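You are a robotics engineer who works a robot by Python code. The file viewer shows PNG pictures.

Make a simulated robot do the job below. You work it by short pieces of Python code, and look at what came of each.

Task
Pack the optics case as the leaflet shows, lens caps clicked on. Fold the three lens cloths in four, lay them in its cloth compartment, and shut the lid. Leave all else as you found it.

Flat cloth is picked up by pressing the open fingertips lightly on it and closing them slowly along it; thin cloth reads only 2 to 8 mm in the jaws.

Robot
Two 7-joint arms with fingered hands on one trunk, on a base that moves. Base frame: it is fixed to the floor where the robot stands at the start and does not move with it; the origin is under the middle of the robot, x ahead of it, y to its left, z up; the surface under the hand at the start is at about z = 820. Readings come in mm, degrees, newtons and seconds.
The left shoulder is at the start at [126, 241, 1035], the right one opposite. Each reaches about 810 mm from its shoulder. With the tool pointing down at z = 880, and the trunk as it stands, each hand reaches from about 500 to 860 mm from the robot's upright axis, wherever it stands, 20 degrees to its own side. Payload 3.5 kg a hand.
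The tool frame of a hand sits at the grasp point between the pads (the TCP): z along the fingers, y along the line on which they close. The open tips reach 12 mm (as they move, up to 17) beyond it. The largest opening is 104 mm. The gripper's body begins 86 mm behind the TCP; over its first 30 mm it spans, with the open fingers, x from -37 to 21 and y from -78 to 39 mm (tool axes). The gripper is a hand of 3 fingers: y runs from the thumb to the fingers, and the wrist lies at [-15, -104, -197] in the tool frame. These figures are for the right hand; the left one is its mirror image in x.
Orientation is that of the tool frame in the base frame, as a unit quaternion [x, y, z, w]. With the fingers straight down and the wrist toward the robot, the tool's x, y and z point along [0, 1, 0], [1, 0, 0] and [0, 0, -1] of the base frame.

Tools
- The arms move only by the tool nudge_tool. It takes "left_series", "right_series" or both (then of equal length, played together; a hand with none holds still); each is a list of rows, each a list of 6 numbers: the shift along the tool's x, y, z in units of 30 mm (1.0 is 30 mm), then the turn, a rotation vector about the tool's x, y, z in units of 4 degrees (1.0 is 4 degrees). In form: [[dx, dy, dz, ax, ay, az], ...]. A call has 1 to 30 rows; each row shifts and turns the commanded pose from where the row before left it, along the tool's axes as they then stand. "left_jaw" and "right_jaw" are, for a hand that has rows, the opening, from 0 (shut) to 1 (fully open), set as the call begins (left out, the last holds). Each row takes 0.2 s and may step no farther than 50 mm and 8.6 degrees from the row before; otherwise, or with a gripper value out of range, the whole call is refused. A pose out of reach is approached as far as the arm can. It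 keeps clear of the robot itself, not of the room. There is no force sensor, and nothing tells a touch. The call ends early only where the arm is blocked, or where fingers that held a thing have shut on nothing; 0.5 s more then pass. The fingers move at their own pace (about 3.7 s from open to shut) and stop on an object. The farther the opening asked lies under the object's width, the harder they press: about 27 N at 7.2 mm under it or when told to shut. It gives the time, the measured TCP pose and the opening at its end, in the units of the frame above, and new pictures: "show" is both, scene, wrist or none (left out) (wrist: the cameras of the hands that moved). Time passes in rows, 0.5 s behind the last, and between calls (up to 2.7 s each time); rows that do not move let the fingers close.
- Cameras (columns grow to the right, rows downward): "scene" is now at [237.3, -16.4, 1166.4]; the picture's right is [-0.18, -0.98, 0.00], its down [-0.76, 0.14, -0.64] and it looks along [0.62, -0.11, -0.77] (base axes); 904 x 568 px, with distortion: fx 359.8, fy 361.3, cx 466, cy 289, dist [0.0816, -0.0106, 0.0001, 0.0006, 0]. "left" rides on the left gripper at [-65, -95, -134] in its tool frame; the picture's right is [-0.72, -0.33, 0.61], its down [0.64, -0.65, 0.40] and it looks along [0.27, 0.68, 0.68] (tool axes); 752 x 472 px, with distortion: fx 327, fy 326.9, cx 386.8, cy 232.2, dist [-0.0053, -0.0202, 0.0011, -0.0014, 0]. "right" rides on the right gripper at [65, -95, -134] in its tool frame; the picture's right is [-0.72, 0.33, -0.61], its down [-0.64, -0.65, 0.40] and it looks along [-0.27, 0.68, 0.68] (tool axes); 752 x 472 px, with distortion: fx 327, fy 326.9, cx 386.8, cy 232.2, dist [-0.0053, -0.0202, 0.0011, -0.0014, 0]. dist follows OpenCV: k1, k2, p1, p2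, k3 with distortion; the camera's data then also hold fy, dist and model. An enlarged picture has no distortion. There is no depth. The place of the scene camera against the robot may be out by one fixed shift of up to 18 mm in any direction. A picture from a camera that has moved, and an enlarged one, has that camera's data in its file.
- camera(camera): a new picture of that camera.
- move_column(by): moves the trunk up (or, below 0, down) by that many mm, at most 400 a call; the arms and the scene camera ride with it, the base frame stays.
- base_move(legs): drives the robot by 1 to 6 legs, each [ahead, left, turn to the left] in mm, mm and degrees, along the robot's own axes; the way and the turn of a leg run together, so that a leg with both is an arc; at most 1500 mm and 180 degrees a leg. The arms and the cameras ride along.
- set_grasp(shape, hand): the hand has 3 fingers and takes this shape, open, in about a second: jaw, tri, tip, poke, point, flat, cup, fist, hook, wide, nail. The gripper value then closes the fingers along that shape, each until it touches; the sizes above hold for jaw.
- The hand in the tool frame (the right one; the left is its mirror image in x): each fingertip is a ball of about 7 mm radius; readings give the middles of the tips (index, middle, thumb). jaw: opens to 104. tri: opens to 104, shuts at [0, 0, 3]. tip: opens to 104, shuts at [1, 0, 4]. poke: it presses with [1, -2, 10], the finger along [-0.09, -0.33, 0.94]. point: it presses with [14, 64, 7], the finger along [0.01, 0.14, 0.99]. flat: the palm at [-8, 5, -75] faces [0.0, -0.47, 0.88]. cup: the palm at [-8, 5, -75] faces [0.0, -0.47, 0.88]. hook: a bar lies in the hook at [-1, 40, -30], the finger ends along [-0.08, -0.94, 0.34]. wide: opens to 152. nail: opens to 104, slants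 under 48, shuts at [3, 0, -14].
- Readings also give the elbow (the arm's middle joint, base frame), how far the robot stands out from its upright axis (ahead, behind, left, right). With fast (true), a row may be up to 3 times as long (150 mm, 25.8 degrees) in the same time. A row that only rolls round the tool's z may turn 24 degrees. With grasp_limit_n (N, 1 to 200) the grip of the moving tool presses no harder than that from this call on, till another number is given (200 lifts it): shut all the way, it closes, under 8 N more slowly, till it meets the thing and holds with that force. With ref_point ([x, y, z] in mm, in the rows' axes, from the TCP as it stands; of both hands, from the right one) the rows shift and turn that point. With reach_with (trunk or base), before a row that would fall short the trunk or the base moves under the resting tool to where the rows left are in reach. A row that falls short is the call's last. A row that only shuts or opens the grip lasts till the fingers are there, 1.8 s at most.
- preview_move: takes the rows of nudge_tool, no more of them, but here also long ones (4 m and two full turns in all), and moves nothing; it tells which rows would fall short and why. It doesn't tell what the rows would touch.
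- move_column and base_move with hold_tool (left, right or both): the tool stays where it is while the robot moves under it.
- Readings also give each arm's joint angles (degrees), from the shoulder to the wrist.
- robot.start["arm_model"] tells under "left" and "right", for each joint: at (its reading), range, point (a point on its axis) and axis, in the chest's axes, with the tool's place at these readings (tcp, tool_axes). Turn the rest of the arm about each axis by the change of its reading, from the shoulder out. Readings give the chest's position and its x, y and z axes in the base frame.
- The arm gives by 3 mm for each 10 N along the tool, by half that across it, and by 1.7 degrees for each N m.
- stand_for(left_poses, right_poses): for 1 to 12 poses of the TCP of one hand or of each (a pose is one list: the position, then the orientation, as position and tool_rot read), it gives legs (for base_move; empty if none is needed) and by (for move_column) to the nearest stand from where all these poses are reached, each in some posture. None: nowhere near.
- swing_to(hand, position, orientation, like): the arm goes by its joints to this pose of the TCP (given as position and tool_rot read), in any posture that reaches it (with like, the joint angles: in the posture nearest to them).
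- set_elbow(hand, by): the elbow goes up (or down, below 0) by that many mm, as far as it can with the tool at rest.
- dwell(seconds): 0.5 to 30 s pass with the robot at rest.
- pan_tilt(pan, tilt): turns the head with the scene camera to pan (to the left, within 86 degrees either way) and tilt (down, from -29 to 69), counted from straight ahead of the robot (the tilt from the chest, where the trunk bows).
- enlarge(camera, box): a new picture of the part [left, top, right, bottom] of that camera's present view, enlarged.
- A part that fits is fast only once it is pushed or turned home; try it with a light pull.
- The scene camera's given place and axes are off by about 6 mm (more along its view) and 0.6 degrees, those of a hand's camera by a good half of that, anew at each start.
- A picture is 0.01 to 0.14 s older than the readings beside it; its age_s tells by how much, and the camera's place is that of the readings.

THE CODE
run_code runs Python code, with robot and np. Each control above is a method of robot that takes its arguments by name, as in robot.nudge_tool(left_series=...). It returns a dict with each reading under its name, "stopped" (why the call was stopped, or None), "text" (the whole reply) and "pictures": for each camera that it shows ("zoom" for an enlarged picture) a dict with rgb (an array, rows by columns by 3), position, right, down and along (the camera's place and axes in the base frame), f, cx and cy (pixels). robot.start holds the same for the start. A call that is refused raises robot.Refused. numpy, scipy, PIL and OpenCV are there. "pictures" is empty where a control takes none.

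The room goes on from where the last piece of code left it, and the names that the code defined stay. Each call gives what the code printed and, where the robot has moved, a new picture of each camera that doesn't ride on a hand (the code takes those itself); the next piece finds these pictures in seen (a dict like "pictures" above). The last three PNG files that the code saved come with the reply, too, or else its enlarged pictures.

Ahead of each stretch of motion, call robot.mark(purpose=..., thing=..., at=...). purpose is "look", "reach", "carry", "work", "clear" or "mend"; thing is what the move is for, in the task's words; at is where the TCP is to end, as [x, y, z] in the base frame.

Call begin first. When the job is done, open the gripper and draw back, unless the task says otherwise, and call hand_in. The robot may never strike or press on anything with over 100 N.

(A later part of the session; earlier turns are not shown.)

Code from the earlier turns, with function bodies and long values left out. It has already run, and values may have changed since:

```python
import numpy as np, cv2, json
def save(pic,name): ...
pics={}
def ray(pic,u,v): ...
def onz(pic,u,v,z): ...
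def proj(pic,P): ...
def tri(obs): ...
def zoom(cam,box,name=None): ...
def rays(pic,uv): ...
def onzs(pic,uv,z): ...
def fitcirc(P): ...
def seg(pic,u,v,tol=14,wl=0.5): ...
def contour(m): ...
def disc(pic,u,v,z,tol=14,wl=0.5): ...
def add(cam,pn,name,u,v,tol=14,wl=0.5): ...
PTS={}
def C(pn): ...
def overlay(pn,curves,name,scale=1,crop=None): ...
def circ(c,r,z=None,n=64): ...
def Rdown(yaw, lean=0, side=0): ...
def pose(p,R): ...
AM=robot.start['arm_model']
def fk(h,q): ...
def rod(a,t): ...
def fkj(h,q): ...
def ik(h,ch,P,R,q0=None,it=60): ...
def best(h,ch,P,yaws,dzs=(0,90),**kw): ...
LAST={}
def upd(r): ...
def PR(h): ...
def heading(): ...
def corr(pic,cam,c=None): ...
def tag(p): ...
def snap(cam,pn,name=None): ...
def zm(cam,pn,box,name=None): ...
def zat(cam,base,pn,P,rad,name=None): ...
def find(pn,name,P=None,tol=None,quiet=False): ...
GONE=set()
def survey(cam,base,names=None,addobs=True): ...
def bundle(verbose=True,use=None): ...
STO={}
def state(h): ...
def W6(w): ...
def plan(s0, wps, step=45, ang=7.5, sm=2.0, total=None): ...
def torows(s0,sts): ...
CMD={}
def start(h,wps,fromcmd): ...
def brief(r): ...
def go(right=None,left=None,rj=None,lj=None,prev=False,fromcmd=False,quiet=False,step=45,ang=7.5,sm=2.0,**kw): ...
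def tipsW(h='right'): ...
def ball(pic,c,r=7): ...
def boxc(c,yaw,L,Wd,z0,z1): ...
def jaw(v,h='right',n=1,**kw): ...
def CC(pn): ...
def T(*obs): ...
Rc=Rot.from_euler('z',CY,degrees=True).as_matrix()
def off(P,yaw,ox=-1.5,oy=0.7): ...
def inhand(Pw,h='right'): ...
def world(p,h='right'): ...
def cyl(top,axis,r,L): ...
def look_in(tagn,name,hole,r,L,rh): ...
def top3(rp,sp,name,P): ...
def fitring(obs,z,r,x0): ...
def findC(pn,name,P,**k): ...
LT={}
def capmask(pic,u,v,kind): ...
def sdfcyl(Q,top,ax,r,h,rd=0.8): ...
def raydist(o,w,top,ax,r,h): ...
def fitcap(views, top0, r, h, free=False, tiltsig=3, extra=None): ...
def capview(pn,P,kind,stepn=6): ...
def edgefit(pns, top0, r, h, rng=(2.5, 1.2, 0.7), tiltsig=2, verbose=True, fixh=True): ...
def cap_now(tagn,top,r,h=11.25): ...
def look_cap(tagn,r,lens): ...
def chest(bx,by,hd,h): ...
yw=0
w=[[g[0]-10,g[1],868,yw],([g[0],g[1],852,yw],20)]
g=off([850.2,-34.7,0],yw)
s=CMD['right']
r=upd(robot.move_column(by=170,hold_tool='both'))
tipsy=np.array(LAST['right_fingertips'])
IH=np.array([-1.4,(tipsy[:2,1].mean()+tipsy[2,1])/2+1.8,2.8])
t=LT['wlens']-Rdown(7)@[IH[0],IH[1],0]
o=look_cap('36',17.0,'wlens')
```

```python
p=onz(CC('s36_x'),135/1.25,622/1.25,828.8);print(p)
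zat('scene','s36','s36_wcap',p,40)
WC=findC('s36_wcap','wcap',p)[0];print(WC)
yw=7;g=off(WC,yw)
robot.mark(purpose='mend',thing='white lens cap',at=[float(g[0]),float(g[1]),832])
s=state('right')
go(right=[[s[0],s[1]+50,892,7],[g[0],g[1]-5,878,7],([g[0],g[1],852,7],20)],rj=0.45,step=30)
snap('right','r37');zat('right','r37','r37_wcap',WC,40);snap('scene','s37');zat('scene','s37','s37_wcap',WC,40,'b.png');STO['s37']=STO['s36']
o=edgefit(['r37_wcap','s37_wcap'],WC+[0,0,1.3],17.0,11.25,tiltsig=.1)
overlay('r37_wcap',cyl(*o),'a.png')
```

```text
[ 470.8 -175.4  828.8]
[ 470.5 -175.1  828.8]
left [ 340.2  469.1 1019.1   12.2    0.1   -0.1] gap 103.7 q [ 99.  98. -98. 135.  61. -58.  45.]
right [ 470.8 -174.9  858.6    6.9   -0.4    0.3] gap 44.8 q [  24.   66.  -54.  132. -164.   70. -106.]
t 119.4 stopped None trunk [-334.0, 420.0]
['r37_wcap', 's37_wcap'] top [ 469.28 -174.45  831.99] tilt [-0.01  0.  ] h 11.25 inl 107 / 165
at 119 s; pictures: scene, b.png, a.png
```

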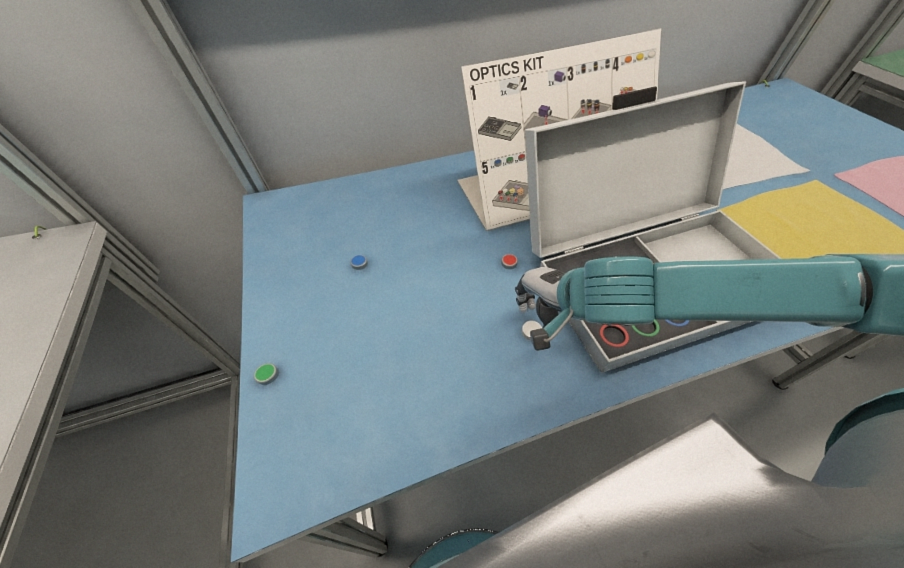

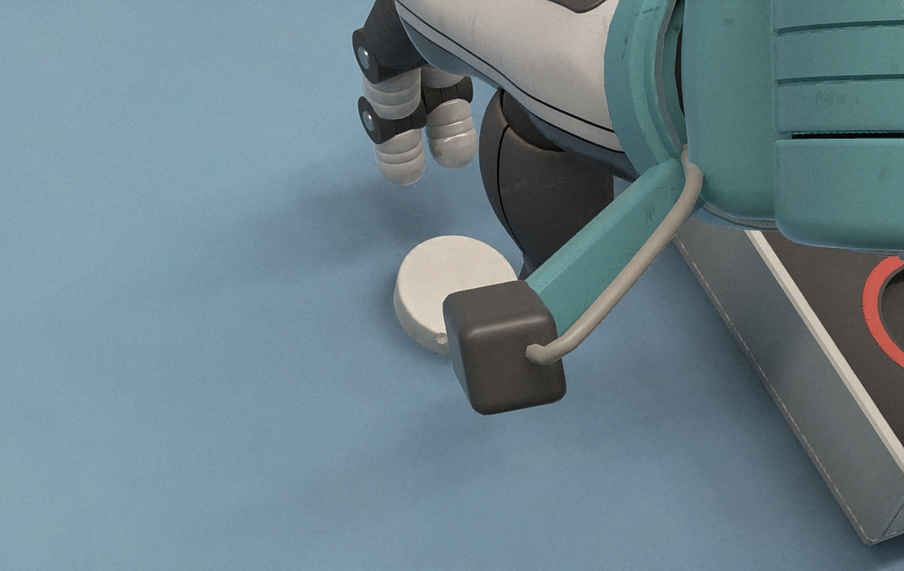

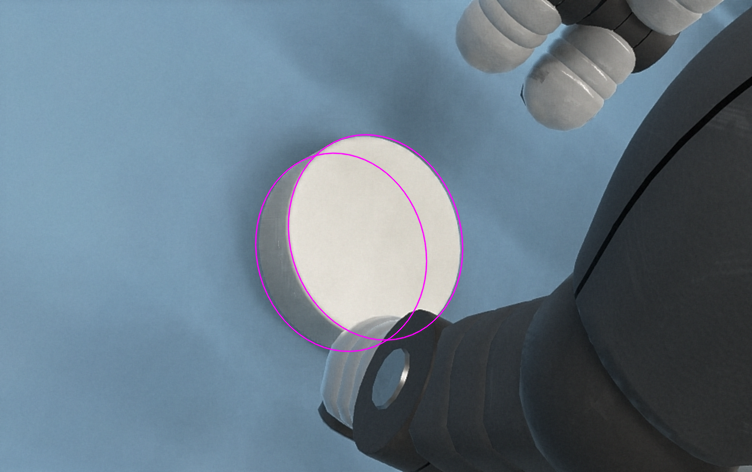

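```python
print({k:v for k,v in LAST.items() if 'right' in k or 'chest' in k})
g=off([470.4,-175.1,0],7)
go(right=[[g[0],g[1],839,7],([g[0],g[1],830,7],8)],step=15,prev=True)
for yw in (25,40):
    g=off([470.4,-175.1,0],yw)
    go(right=[[g[0],g[1],845,yw],([g[0],g[1],830,yw],8)],step=15,prev=True)
print(pics['r37']['position'],robot.camera(camera='right')['pictures']['right']['position'])
```

```text
{'right_position': [470.8, -174.9, 858.6], 'right_tool_rot': [0.663, 0.748, -0.001, -0.004], 'right_finger_gap': 44.8, 'right_shape': 'jaw', 'right_fingertips': [[5.8, 30.1, 3.9], [-11.7, 30.7, 3.7], [-0.5, -31.4, 2.9]], 'right_joint angles': [24.2, 66.1, -53.5, 132.4, -164.4, 69.6, -106.4], 'right_elbow': [264.0, -457.0, 1108.0], 'chest position': [77.3, 21.8, 1240.1], 'chest axes': [[0.9723, 0.2105, -0.1016], [-0.2116, 0.9774, 0.0], [0.0993, 0.0215, 0.9948]], "right joints allow a turn about the tool's z of": [0.0, -40.0], 'stopped in row 9 (right hand)': 'the held thing left the tool; the commanded pose is now the measured one', 'right hand out of reach, approached as far as the arm can': 'row 7 (row 7: joint 5 at its end (1 is at the shoulder); short by 7.0 mm and 1.0 degrees)'}
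5 rows: right hand would fall short: row 2, 3 (row 2: joint 5 at its end (1 is at the shoulder); short by 8.0 mm and 1.0 degrees; another posture of the arm reaches the last pose; with reach_with the robot looks for a place from which the rows are in reach)
right fingertips at the last pose, as now bent (base frame): [[498.0, -164.0, 826.0], [500.0, -181.0, 826.0], [439.0, -178.0, 827.0]]
7 rows: every row is in reach
right fingertips at the last pose, as now bent (base frame): [[494.0, -156.0, 826.0], [501.0, -171.0, 826.0], [441.0, -187.0, 827.0]]
9 rows: every row is in reach
right fingertips at the last pose, as now bent (base frame): [[488.0, -151.0, 826.0], [499.0, -164.0, 826.0], [445.0, -195.0, 827.0]]
[ 369.8 -121.7  992.8] [ 369.8 -121.7  992.8]
at 119 s; pictures: scene
```

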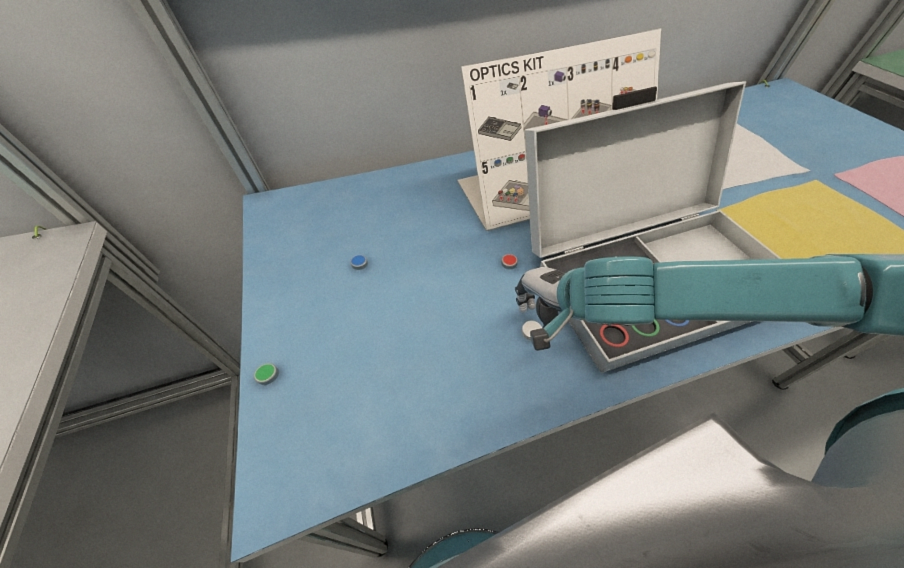

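```python
STD=set(robot.start.keys())
def upd(r):
    LAST.update({k:v for k,v in r.items() if k in STD and k not in('pictures','text')})
    for k in r:
        if k not in STD and 'joints allow' not in k: print('!!',k,':',r[k])
    return r
yw=28;g=off([470.4,-175.1,0],yw)
t=LT['wlens']-Rdown(yw)@[-1.4,-2,0]
r=go(right=[[g[0],g[1],845,yw],([g[0],g[1],830,yw],8),[g[0],g[1],880,yw],[t[0],t[1],890,yw],[t[0],t[1],862,yw]],step=25,prev=True)
assert 'every row' in r['text']
go(right=[[g[0],g[1],845,yw],([g[0],g[1],830,yw],8)],step=15)
jaw(0.18,grasp_limit_n=10)
snap('right','r38');zat('right','r38','r38_o',WC,40,'c.png')
assert 22<LAST['right_finger_gap']<36
tipsy=np.array(LAST['right_fingertips']);IH=np.array([-1.4,(tipsy[:2,1].mean()+tipsy[2,1])/2+1.8,2.5]);print(tipsy,IH)
t=LT['wlens']-Rdown(yw)@[IH[0],IH[1],0]
robot.mark(purpose='carry',thing='white lens cap',at=[float(t[0]),float(t[1]),872])
s=CMD['right']
go(right=[([s[0],s[1],842,yw],10),[s[0]+2,s[1]-12,888,yw],[t[0],t[1]+5,892,yw],([t[0],t[1],884,yw],15)],fromcmd=True,step=35)
o=look_cap('39',17.0,'wlens')
```

```text
15 rows: every row is in reach
right fingertips at the last pose, as now bent (base frame): [[508.0, -262.0, 858.0], [516.0, -277.0, 858.0], [457.0, -296.0, 859.0]]
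left [ 339.9  469.1 1019.    12.2   -0.    -0.2] gap 103.7 q [ 99.  98. -98. 135.  61. -58.  45.]
right [ 469.8 -174.1  832.8   28.2   -0.1   -0.1] gap 45.8 q [  25.   70.  -58.  126. -159.   47. -126.]
t 121.3 stopped None trunk [-334.0, 420.0]
gap 29.3 tips [[6.8, 23.1, 4.6], [-11.3, 22.1, 3.9], [1.0, -19.6, 2.1]] [ 471.2 -173.8  833.    28.2    0.1   -0.1] t 122.7 None
[[  6.8  23.1   4.6]
 [-11.3  22.1   3.9]
 [  1.  -19.6   2.1]] [-1.4  3.3  2.5]
left [ 340.2  469.1 1019.    12.2   -0.    -0.2] gap 103.7 q [ 99.  98. -98. 135.  61. -58.  45.]
right [ 479.3 -283.3  884.1   28.2   -0.5   -0. ] gap 29.3 q [  25.   94.  -57.  124. -140.   26. -135.]
t 124.6 stopped None trunk [-334.0, 420.0]
r39_hW hW xy [ 484.1 -283.6] d [ 0.2 -0.1] r 20.51 e 0.05 cov 0.59
r39_hR hR xy [ 423.2 -296.1] d [ 0.1 -0.1] r 21.97 e 0.04 cov 1.00
s39_hR hR xy [ 423.  -296.5] d [-0.1 -0.5] r 21.90 e 0.06 cov 1.00
s39_hG hG xy [ 430. -354.] d [-0.1 -0.5] r 22.02 e 0.07 cov 1.00
s39_hB hB xy [ 437.1 -411.5] d [-0.1 -0.5] r 22.04 e 0.08 cov 0.69
{'scene': array([ 0.85,  0.88, -3.49, -0.27, -0.19,  0.26, -6.95,  1.27, -7.19]), 'left': array([-3.09, -0.34, -2.37, -0.04,  0.15,  0.16]), 'right': array([-0.82, -0.23,  5.38,  0.33,  0.13, -0.04])} sd right [1.16 0.8  1.32 0.05 0.06 0.05]
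rms 0.11 []
['r39_x', 's39_x'] top [ 481.29 -282.89  881.19] tilt [-1.57 -2.68] h 11.25 inl 131 / 152
lens [ 483.  -283.1  866. ] cap foot [ 481.  -283.4  870. ] in hand [-0.6  2.   2.9]
at 125 s; pictures: scene, c.png, a.png, b.png
```

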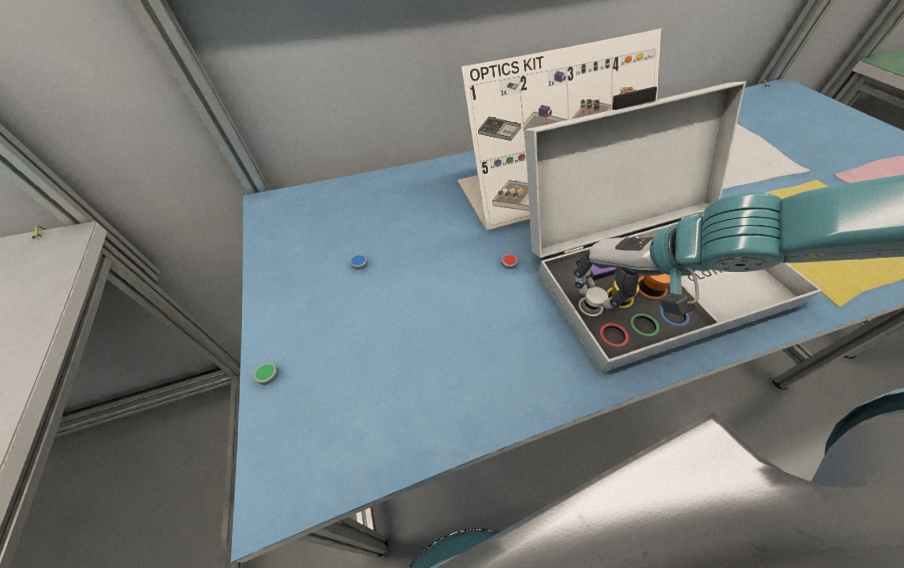

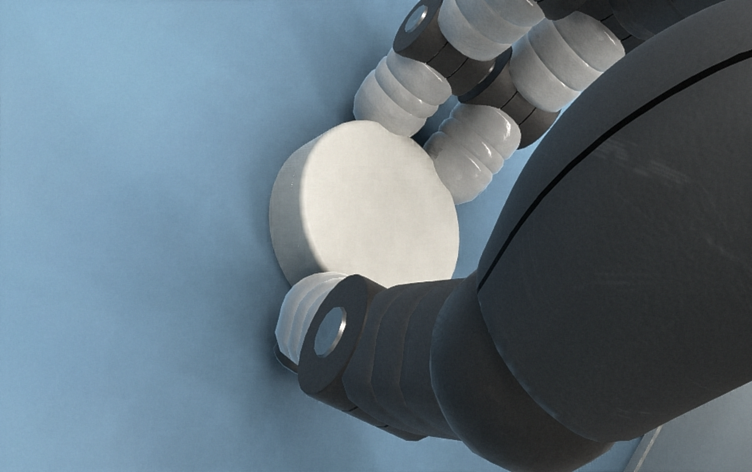

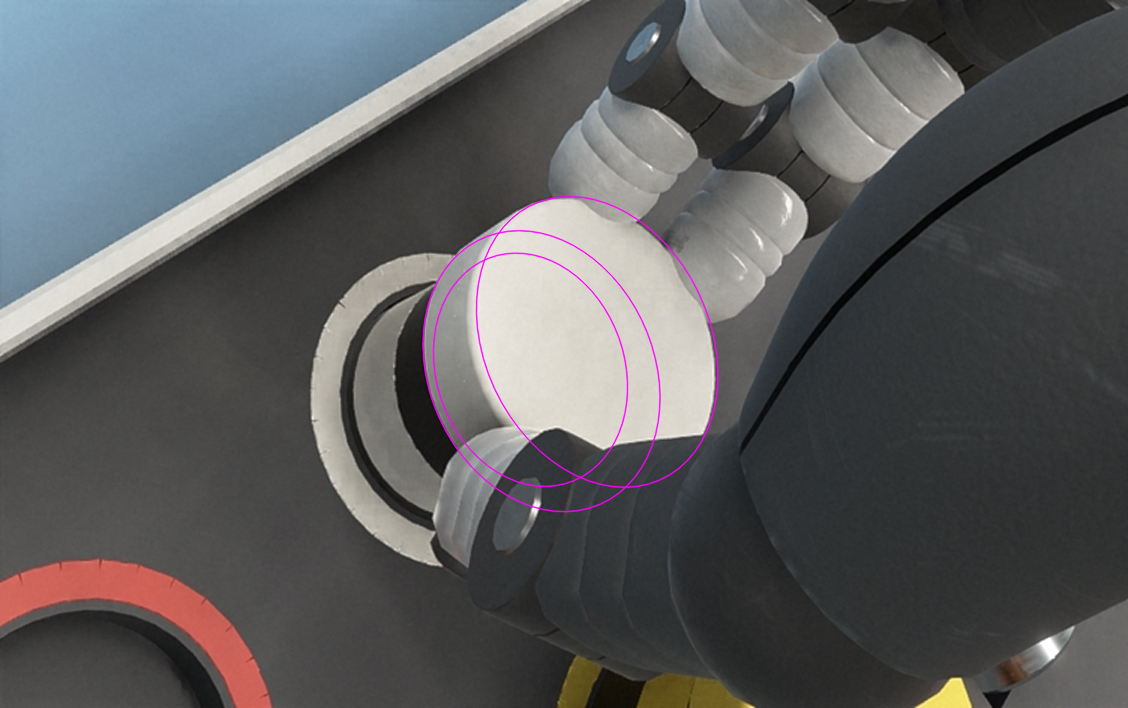

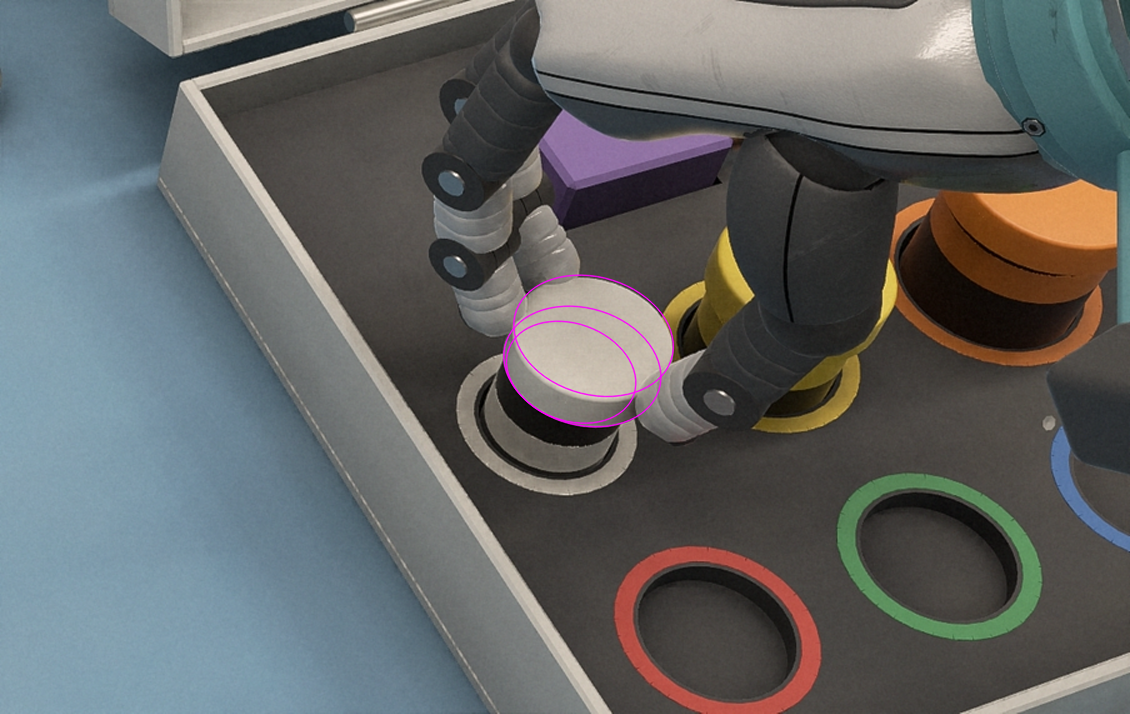

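```python
robot.mark(purpose='work',thing='white lens cap',at=[481,-283,871])
s=state('right');x,y=s[0]+1.9,s[1]+0.1
go(right=[[x,y,882,yw],[x,y,873.5,yw]],step=3.5)
o=cap_now('40',[483,-283,871],17.0)
go(right=[[x,y,863,yw]],step=2,fromcmd=True,rj=0.15,grasp_limit_n=20)
o=cap_now('41',[483,-283,870],17.0);save(pics['s41_x'],'c.png')
go(right=[[x,y,877,yw]],step=6,sm=1,fromcmd=True)
o=cap_now('42',[483,-283,875],17.0)
```

```text
left [ 340.1  469.2 1019.1   12.2   -0.    -0.2] gap 103.7 q [ 99.  98. -98. 135.  61. -58.  45.]
right [ 481.7 -283.2  874.2   28.2    0.2   -0. ] gap 30.4 q [  24.   93.  -58.  123. -143.   25. -133.]
t 126.2 stopped None trunk [-334.0, 420.0]
['r40_x', 's40_x'] top [ 483.84 -283.48  871.95] tilt [-1.54 -0.04] h 11.25 inl 114 / 154
left [ 339.3  469.6 1019.    12.2    0.1   -0.1] gap 103.7 q [ 99.  98. -98. 135.  61. -58.  45.]
right [ 482.3 -282.4  868.8   28.3    0.6   -0.2] gap 28.5 q [  24.   92.  -58.  122. -145.   24. -132.]
t 128.1 stopped None trunk [-334.0, 420.0]
['r41_x', 's41_x'] top [ 483.91 -282.3   870.99] tilt [-1.02 -0.16] h 11.25 inl 141 / 163
left [ 340.2  469.1 1019.3   12.2    0.1   -0.1] gap 103.7 q [ 99.  98. -98. 135.  61. -58.  45.]
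right [ 481.8 -283.5  876.8   28.2    0.1   -0.1] gap 27.7 q [  24.   93.  -57.  123. -142.   25. -133.]
t 129.2 stopped None trunk [-334.0, 420.0]
['r42_x', 's42_x'] top [ 483.61 -283.32  876.74] tilt [ 0.55 -0.8 ] h 11.25 inl 127 / 162
at 129 s; pictures: scene, c.png, a.png, b.png
```

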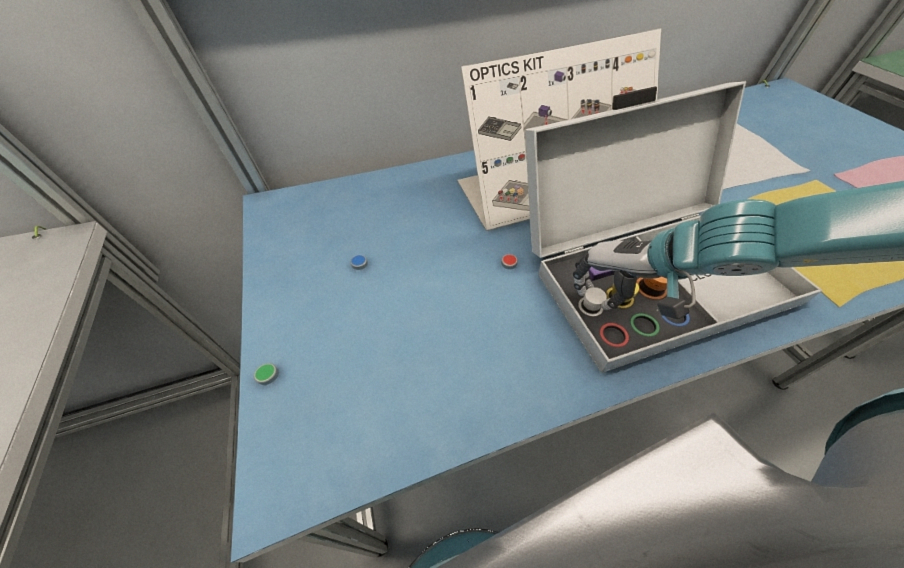

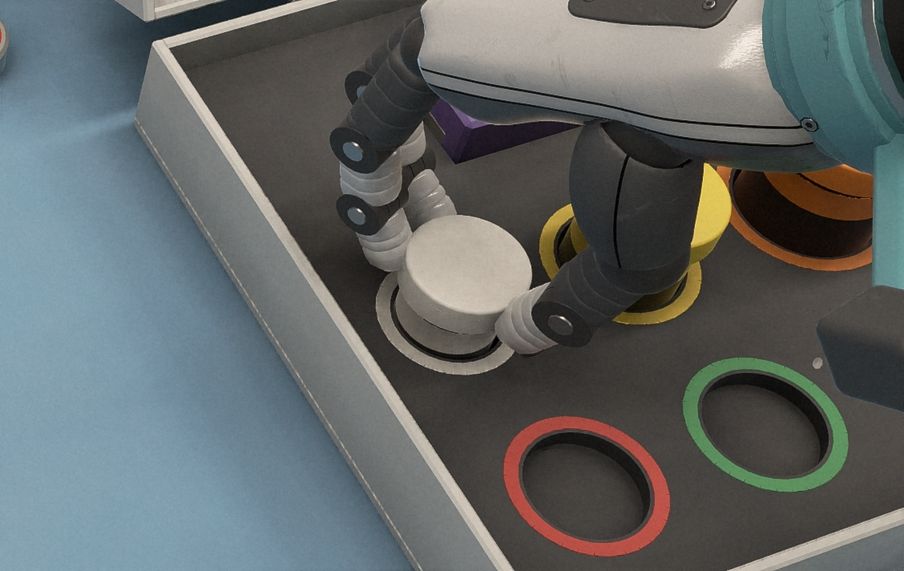

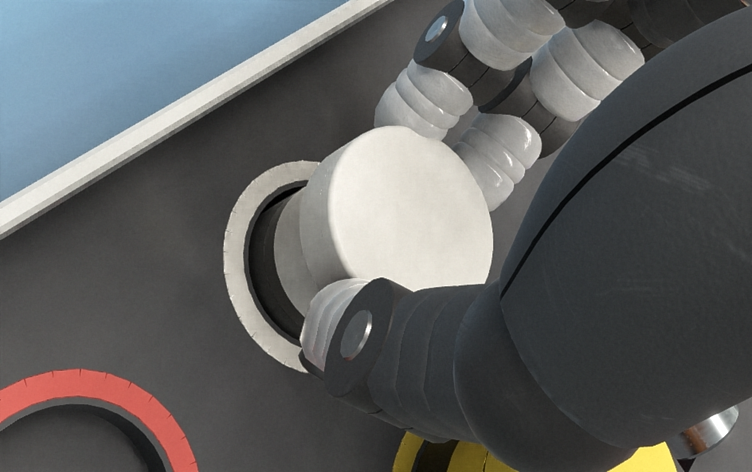

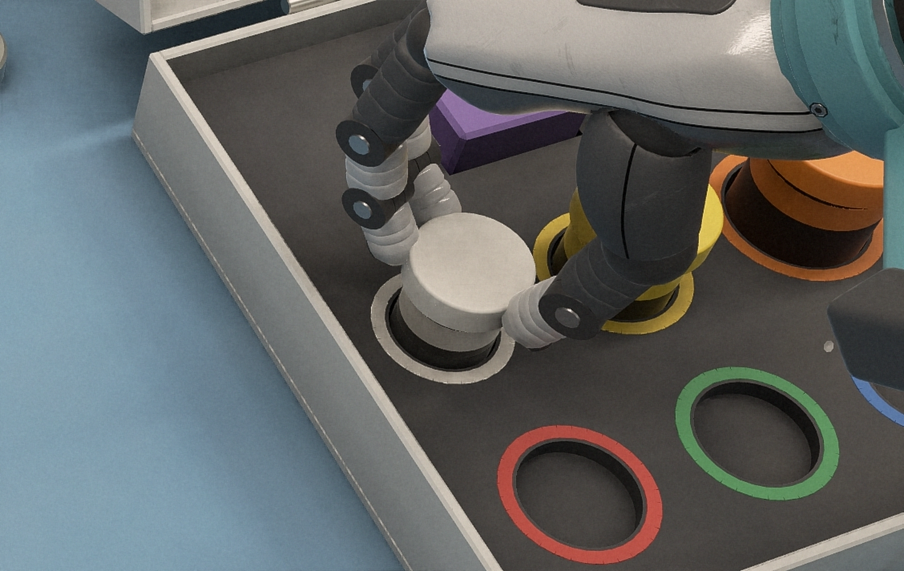

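```python
go(right=[[x,y,870.5,yw]],step=5,sm=1,fromcmd=True)
robot.mark(purpose='clear',thing='white lens cap',at=[482,-283,900])
jaw(0.4)
P,R=pics['r30_x']['PR']['right']
def toolx(pn,u,v,xt):
    o,w=ray(CC(pn),u,v);o=R.T@(o-P);w=R.T@w;return o+w*(xt-o[0])/w[0]
for a,b in [((647,17),(462,216)),((520,512),(677,402))]:
    Q,e=T(('r30_x',a[0]/1.5,a[1]/1.5),('s30_x',b[0]/1.25,b[1]/1.25));print(R.T@(Q-P),e)
print('PIP',toolx('s30_x',470/1.25,124/1.25,15))
def cs(P): return Rc.T@(np.asarray(P)-PTS['hR'])
zm('scene','s42_c',[520,190,840,390],'a.png')
print({n:cs(PTS[n]) for n in['hG','hB','hW','hY','hO']})
print('BL outer top',T(('r7',267,152),('s7_pur',113,254)),'BL inner',T(('r7',268,163),('s7_pur',131,259)))
print('FL outer top',T(('s2_case',245,488),('r5',418,98)))
```

```text
left [ 340.2  469.1 1019.1   12.2   -0.    -0.2] gap 103.7 q [ 99.  98. -98. 135.  61. -58.  45.]
right [ 482.2 -283.4  871.1   28.2    0.3    0. ] gap 27.7 q [  24.   92.  -58.  122. -144.   24. -133.]
t 130.1 stopped None trunk [-334.0, 420.0]
gap 42.0 tips [[6.2, 27.5, 3.4], [-10.4, 27.7, 4.1], [0.1, -28.2, 2.5]] [ 482.  -283.4  870.9   28.2    0.3    0. ] t 131.3 None
[15.7 28.6 -7.1] [0.1, 0.1]
[  8.4 -35.8 -14.4] [0.1, 0.1]
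PIP [ 15.   38.  -27.6]
{'hG': array([ -0. , -57.9,  -0. ]), 'hB': array([  -0. , -115.8,   -0. ]), 'hW': array([61.9,  5. , -0. ]), 'hY': array([ 61.9, -52.9,  -0. ]), 'hO': array([  61.9, -117.9,   -0. ])}
BL outer top (array([ 592.2, -231. ,  857.5]), [0.2, 0.2]) BL inner (array([ 589.1, -236.2,  856. ]), [1.0, 1.0])
FL outer top (array([ 374.3, -256.9,  861.8]), [0.5, 0.5])
at 131 s; pictures: scene, a.png
```

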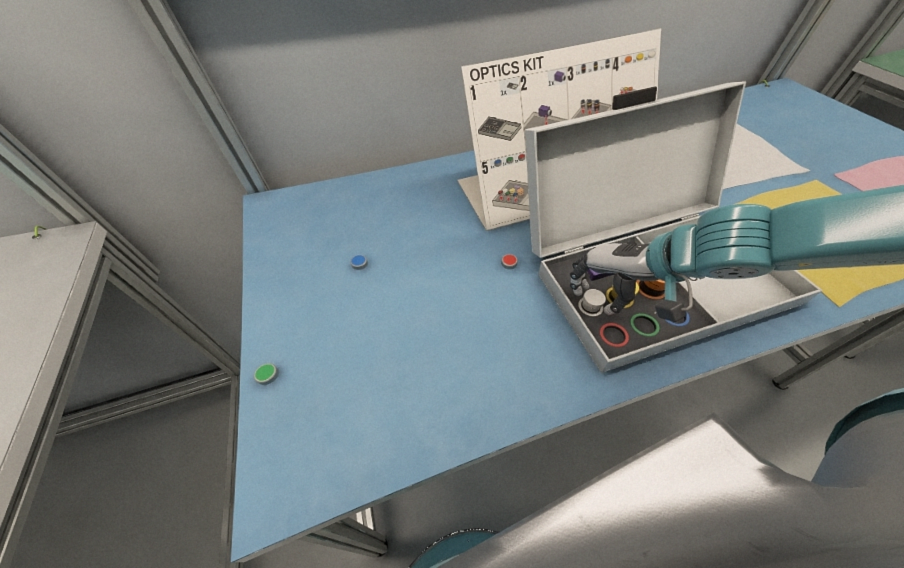

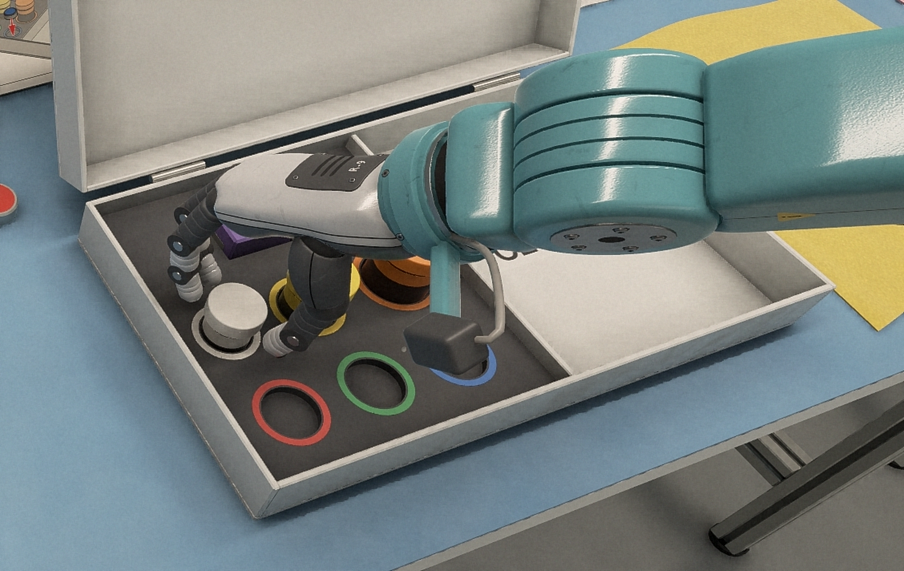

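```python
STO['s42']=STO['s39']
print('divider',cs(onz(CC('s42_c'),568,376,856)),cs(onz(CC('s42_c'),350,137,856)),'FR',cs(onz(CC('s42_c'),836,287,857.5)),'FL',cs(onz(CC('s42_c'),279,490,857.5)))
yw=40;g=off(PTS['blue'],yw)
s=state('right')
w=[([s[0],s[1],895,28],20),[s[0]+10,s[1]+40,905,30],[g[0]-10,g[1]-20,880,yw],([g[0],g[1],855,yw],25)]
t=PTS['hB']
r=go(right=w+[[g[0],g[1],832,yw],[g[0]-20,g[1]-30,880,yw],[440,-200,905,60],[t[0],t[1],895,67],[t[0],t[1],856,67]],prev=True)
assert 'every row' in r['text']
robot.mark(purpose='reach',thing='blue filter',at=[float(g[0]),float(g[1]),832])
go(right=w,rj=0.45)
survey('right','r43',['blue']);save(pics['r43_blue'],'a.png')
snap('scene','s43');zat('scene','s43','s43_x',PTS['hY']+[0,0,20],60,'c.png');
```

```text
divider [ -38.9 -155.6   11.8] [ 169.1 -156.1   11.8] FR [ -43.6 -354.    13.3] FL [-44.6  42.1  13.3]
30 rows: right hand would fall short: row 24, 25, 26, 27, 28, 29 (row 24: joint 3, 7 at its end (1 is at the shoulder); short by 43.0 mm and 2.0 degrees; another posture of the arm reaches the last pose; with reach_with the robot looks for a place from which the rows are in reach)
right fingertips at the last pose, as now bent (base frame): [[442.0, -382.0, 852.0], [458.0, -389.0, 852.0], [425.0, -437.0, 853.0]]
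Traceback (most recent call last):
  File "code58", line 9, in <module>
    assert 'every row' in r['text']
           ^^^^^^^^^^^^^^^^^^^^^^^^
AssertionError
at 131 s; pictures: scene
```

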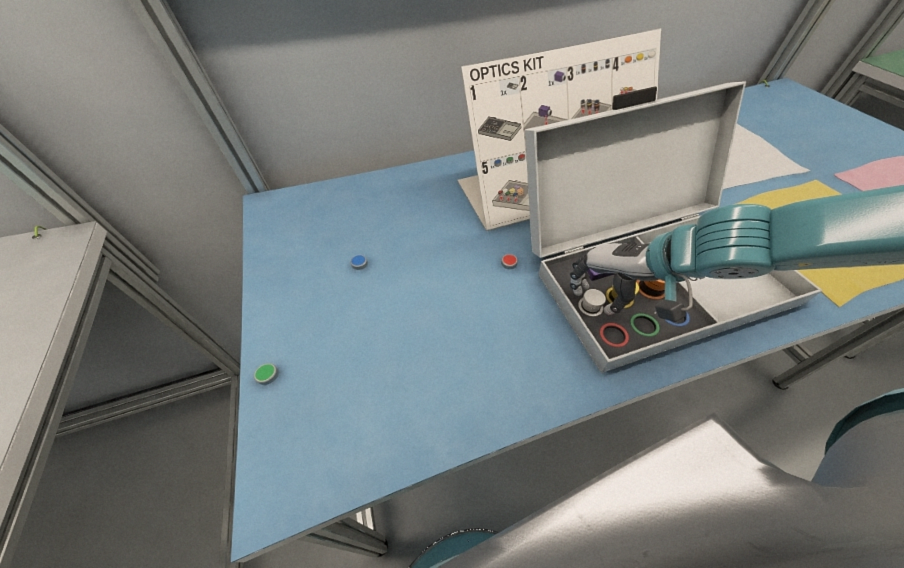

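```python
rng_=np.random.default_rng(0)
def sols(h,ch,P,R,n=25):
    rg=np.array(AM[h]['range']);out=[]
    for i in range(n):
        q0=rg[:,0]+(rg[:,1]-rg[:,0])*rng_.uniform(.1,.9,7)
        q,e,m,el=ik(h,ch,P,R,q0,it=50)
        if e<1.5 and not any(np.abs(q-o[0]).max()<25 for o in out): out.append((q,m,el))
    return out
for hh in (200,260):
  ch=chest(41.8,14.4,12.2,hh)
  for n,yy in [('hB',57),('hG',57),('hR',47)]:
    print(hh,n,yy)
    for q,m,el in sols('right',ch,[*PTS[n][:2],857],Rdown(yy)):
        if el[2]>1050: print('    ',q.round(0),round(m),el.round(0))
for yy in (50,57):
    r=go(right=w+[[g[0],g[1],832,yw],[g[0]-20,g[1]-30,880,yw],[440,-200,905,yy],[t[0],t[1],895,yy],[t[0],t[1],856,yy]],prev=True)
```

```text
200 hB 57
     [ 12. 101. -60.  97. -10.  29.  69.] 46 [ 221. -500. 1275.]
     [ 137.   58.  146.   97. -125.  -41. -159.] 1 [ 327. -439. 1318.]
     [  81.   15.  116.   97.  -62. -106. -163.] 9 [ 436. -250. 1156.]
     [-29.  51.  36.  97. -88.  71. 113.] 37 [ 117. -465. 1080.]
     [ -32.  115.  -35.   97. -142.  -34. -148.] 22 [ 291. -465. 1312.]
     [  80.  101. -115.   97.  140.  -35.  -89.] 24 [ 180. -510. 1235.]
     [-25.  47.  37.  97.  88. -76. -67.] 39 [ 119. -452. 1061.]
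     [ 50.  99. -91.  97. -28.  32.  83.] 47 [ 197. -507. 1254.]
     [ 88.  18. 121.  97. 111.  99.  14.] 16 [ 440. -265. 1187.]
200 hG 57
     [101.  17. 132. 109. 105.  84.   6.] 15 [ 447. -254. 1246.]
     [-27.  45.  33. 109. -97.  71. 123.] 35 [ 106. -447. 1057.]
     [ -21.  110.  -36.  109. -154.  -19. -140.] 10 [ 266. -479. 1305.]
     [-11. 106. -41. 109.   8.  17.  56.] 35 [ 249. -489. 1295.]
     [  77.  100. -112.  109.  127.  -26.  -73.] 35 [ 183. -510. 1237.]
     [ 30. 100. -72. 109. -33.  20.  91.] 35 [ 210. -504. 1264.]
200 hR 47
     [   1.  101.  -48.  122. -142.    4. -148.] 22 [ 233. -498. 1274.]
     [ 33.  98. -75. 122.  68.  -9.  -2.] 22 [ 211. -505. 1255.]
     [101.   6. 135. 122. 120.  86.   8.] 12 [ 450. -197. 1245.]
     [  6. 100. -52. 122.  49.  -5.  20.] 22 [ 228. -499. 1270.]
     [-26. 110. -29. 122. 110.  10. -34.] 22 [ 275. -476. 1303.]
     [ -9. 103. -40. 122. -13.  -3.  84.] 22 [ 243. -493. 1282.]
260 hB 57
     [ 32.  89. -81.  86. -19.  29.  72.] 58 [ 218. -502. 1272.]
     [  32.   89.  -80.   86.  161.  -29. -108.] 3 [ 218. -502. 1272.]
     [-19.  44.  27.  86.  84. -72. -74.] 43 [ 125. -439. 1099.]
     [  3.  89. -51.  86. -20.  30.  73.] 58 [ 215. -502. 1270.]
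     [ -26.   87.  -19.   86.  154.  -30. -103.] 10 [ 209. -503. 1265.]
     [-33.  66.  11.  86. -68.  47. 101.] 33 [ 148. -494. 1190.]
     [ 81.  21. 130.  86. 114.  90.  16.] 17 [ 418. -283. 1220.]
     [  56.    8.  104.   86.  -32. -113. -145.] 2 [ 372. -234. 1113.]
260 hG 57
     [-26.  87. -19.  98. -40.  21.  93.] 40 [ 208. -503. 1263.]
     [168.  92. 146.  98. 144. -20. -91.] 1 [ 213. -502. 1268.]
     [-29.  55.  15.  98.  91. -52. -63.] 37 [ 122. -472. 1145.]
     [169.  92. 144.  98. -36.  20.  89.] 1 [ 214. -502. 1268.]
     [ 38.  89. -86.  98. 149. -19. -95.] 15 [ 219. -501. 1272.]
     [ 84.  13. 133.  98. 117.  89.  11.] 14 [ 428. -237. 1231.]
     [-59. 101.   1.  98.  13.  17.  49.] 7 [ 258. -488. 1300.]
     [-21.  87. -24.  98. 142. -20. -89.] 22 [ 210. -503. 1266.]
     [ 13.  89. -60.  98. -33.  19.  87.] 46 [ 217. -502. 1271.]
260 hR 47
     [ -22.   29.   23.  111. -118.   68.  133.] 33 [  83. -384. 1056.]
     [ 86.   3. 137. 111. 130.  87.  14.] 10 [ 430. -184. 1240.]
     [ 41.  87. -90. 111.  58.  -6.   5.] 33 [ 222. -500. 1266.]
     [170.  94. 144. 111.  67.  -9.  -7.] 0 [ 210. -502. 1256.]
     [ -15.   85.  -32.  111. -111.   10.  172.] 0 [ 208. -502. 1255.]
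     [-34.  64.   4. 111.  74. -32. -29.] 32 [ 137. -490. 1180.]
     [-21.  28.  24. 111.  61. -70. -49.] 33 [  83. -377. 1051.]
     [  57.   87. -106.  111. -126.    6. -171.] 1 [ 225. -499. 1268.]
     [  57.  -15.  107.  111.  -23. -109. -137.] 6 [ 354. -110. 1117.]
30 rows: every row is in reach
right fingertips at the last pose, as now bent (base frame): [[450.0, -385.0, 852.0], [463.0, -396.0, 852.0], [418.0, -433.0, 853.0]]
30 rows: right hand would fall short: row 24, 25, 26, 27, 28, 29 (row 24: joint 7 at its end (1 is at the shoulder); short by 39.0 mm and 1.0 degrees; another posture of the arm reaches the last pose; with reach_with the robot looks for a place from which the rows are in reach)
right fingertips at the last pose, as now bent (base frame): [[447.0, -384.0, 852.0], [461.0, -393.0, 852.0], [421.0, -435.0, 853.0]]
at 131 s; pictures: scene
```

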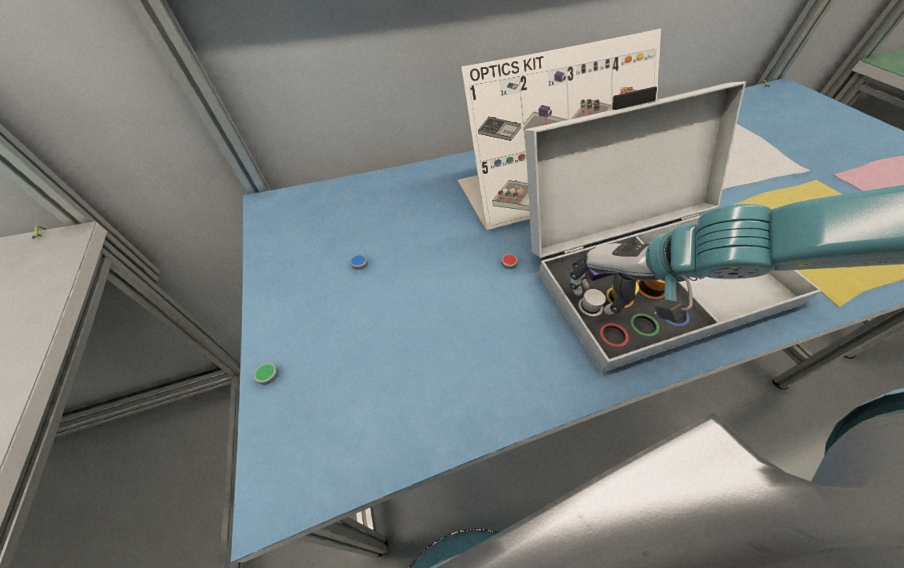

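```python
for yw,yy in ((15,-38),(15,-45),(40,53),(40,55)):
    g=off(PTS['blue'],yw)
    w=[([s[0],s[1],895,28],20),[s[0]+10,s[1]+40,905,28],[g[0]-10,g[1]-20,880,yw],([g[0],g[1],855,yw],25)]
    print(yw,yy)
    r=go(right=w+[[g[0],g[1],832,yw],[g[0]-20,g[1]-30,880,yw],[470,-200,905,(yy+yw)/2],[t[0],t[1],895,yy],[t[0],t[1],856,yy]],prev=True)
for n in('hG','hR'):
  for yy in (-45,-38,47,57):
    t2=PTS[n];print(n,yy)
    r=go(right=[[s[0],s[1],900,28],[560,-100,900,15],[470,-200,905,(yy+15)/2],[t2[0],t2[1],895,yy],[t2[0],t2[1],856,yy]],prev=True)
```

```text
15 -38
30 rows: every row is in reach
right fingertips at the last pose, as now bent (base frame): [[462.0, -423.0, 852.0], [452.0, -437.0, 852.0], [414.0, -393.0, 853.0]]
15 -45
30 rows: every row is in reach
right fingertips at the last pose, as now bent (base frame): [[461.0, -427.0, 852.0], [449.0, -439.0, 852.0], [417.0, -391.0, 853.0]]
40 53
30 rows: every row is in reach
right fingertips at the last pose, as now bent (base frame): [[449.0, -385.0, 852.0], [463.0, -395.0, 852.0], [419.0, -434.0, 853.0]]
40 55
30 rows: every row is in reach
right fingertips at the last pose, as now bent (base frame): [[448.0, -385.0, 852.0], [462.0, -394.0, 852.0], [420.0, -435.0, 853.0]]
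hG -45
16 rows: every row is in reach
right fingertips at the last pose, as now bent (base frame): [[454.0, -369.0, 852.0], [442.0, -381.0, 852.0], [410.0, -333.0, 853.0]]
hG -38
16 rows: every row is in reach
right fingertips at the last pose, as now bent (base frame): [[455.0, -366.0, 852.0], [445.0, -379.0, 852.0], [407.0, -335.0, 853.0]]
hG 47
15 rows: every row is in reach
right fingertips at the last pose, as now bent (base frame): [[444.0, -329.0, 852.0], [457.0, -340.0, 852.0], [410.0, -374.0, 853.0]]
hG 57
15 rows: every row is in reach
right fingertips at the last pose, as now bent (base frame): [[440.0, -326.0, 852.0], [454.0, -336.0, 852.0], [414.0, -377.0, 853.0]]
hR -45
16 rows: every row is in reach
right fingertips at the last pose, as now bent (base frame): [[447.0, -312.0, 852.0], [435.0, -324.0, 852.0], [402.0, -275.0, 853.0]]
hR -38
16 rows: every row is in reach
right fingertips at the last pose, as now bent (base frame): [[448.0, -308.0, 852.0], [438.0, -322.0, 852.0], [400.0, -278.0, 853.0]]
hR 47
14 rows: every row is in reach
right fingertips at the last pose, as now bent (base frame): [[438.0, -271.0, 852.0], [450.0, -283.0, 852.0], [403.0, -317.0, 853.0]]
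hR 57
14 rows: every row is in reach
right fingertips at the last pose, as now bent (base frame): [[433.0, -269.0, 852.0], [447.0, -278.0, 852.0], [407.0, -320.0, 853.0]]
at 131 s; pictures: scene
```

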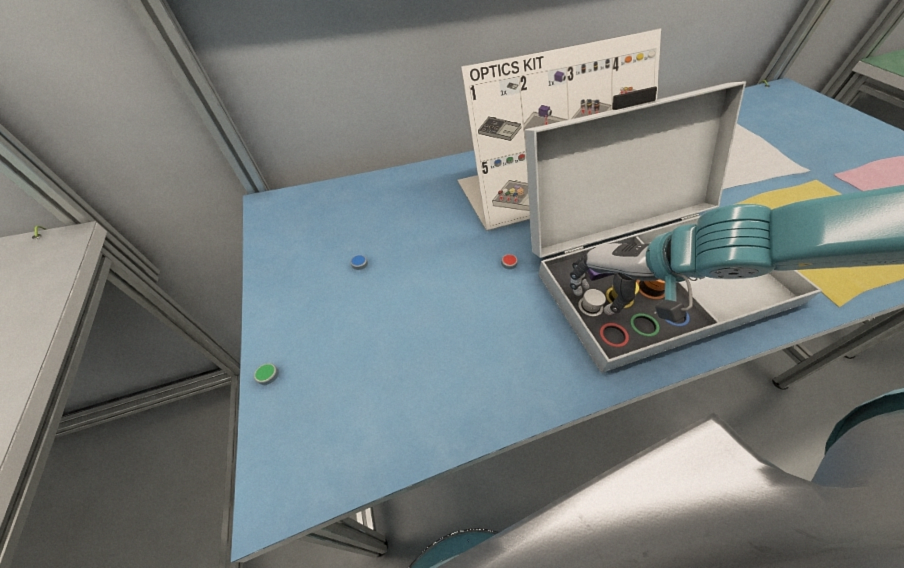

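```python
yw=40;g=off(PTS['blue'],yw)
s=state('right')
w=[([s[0],s[1],895,28],20),[s[0]+10,s[1]+40,905,30],[g[0]-10,g[1]-20,880,yw],([g[0],g[1],855,yw],25)]
robot.mark(purpose='reach',thing='blue filter',at=[float(g[0]),float(g[1]),832])
go(right=w,rj=0.45)
survey('right','r43',['blue']);save(pics['r43_blue'],'a.png')
snap('scene','s43');zat('scene','s43','s43_x',PTS['hY']+[0,0,20],60,'c.png');
t=PTS['hB']
r=go(right=[[g[0],g[1],832,yw],[g[0]-10,g[1]-15,880,yw],[470,-200,905,50],[t[0],t[1]+10,900,53],[t[0],t[1],856,53]],prev=True)
```

```text
left [ 340.2  469.1 1019.    12.2   -0.    -0.2] gap 103.7 q [ 99.  98. -98. 135.  61. -58.  45.]
right [697.5 110.8 854.   39.8  -0.4   0.1] gap 46.5 q [  71.    3.  -74.   36. -120.   42. -173.]
t 134.9 stopped None trunk [-334.0, 420.0]
r43_blue blue xy [699.6 110.6] d [1.2 0. ] r 13.34 e 0.04 cov 1.00
18 rows: right hand would fall short: row 12, 13, 14, 15, 16 (row 12: joint 7 at its end (1 is at the shoulder); short by 16.0 mm and 0.0 degrees; another posture of the arm reaches the last pose; with reach_with the robot looks for a place from which the rows are in reach)
right fingertips at the last pose, as now bent (base frame): [[451.0, -384.0, 850.0], [464.0, -394.0, 850.0], [418.0, -437.0, 850.0]]
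at 135 s; pictures: scene, a.png, c.png
```

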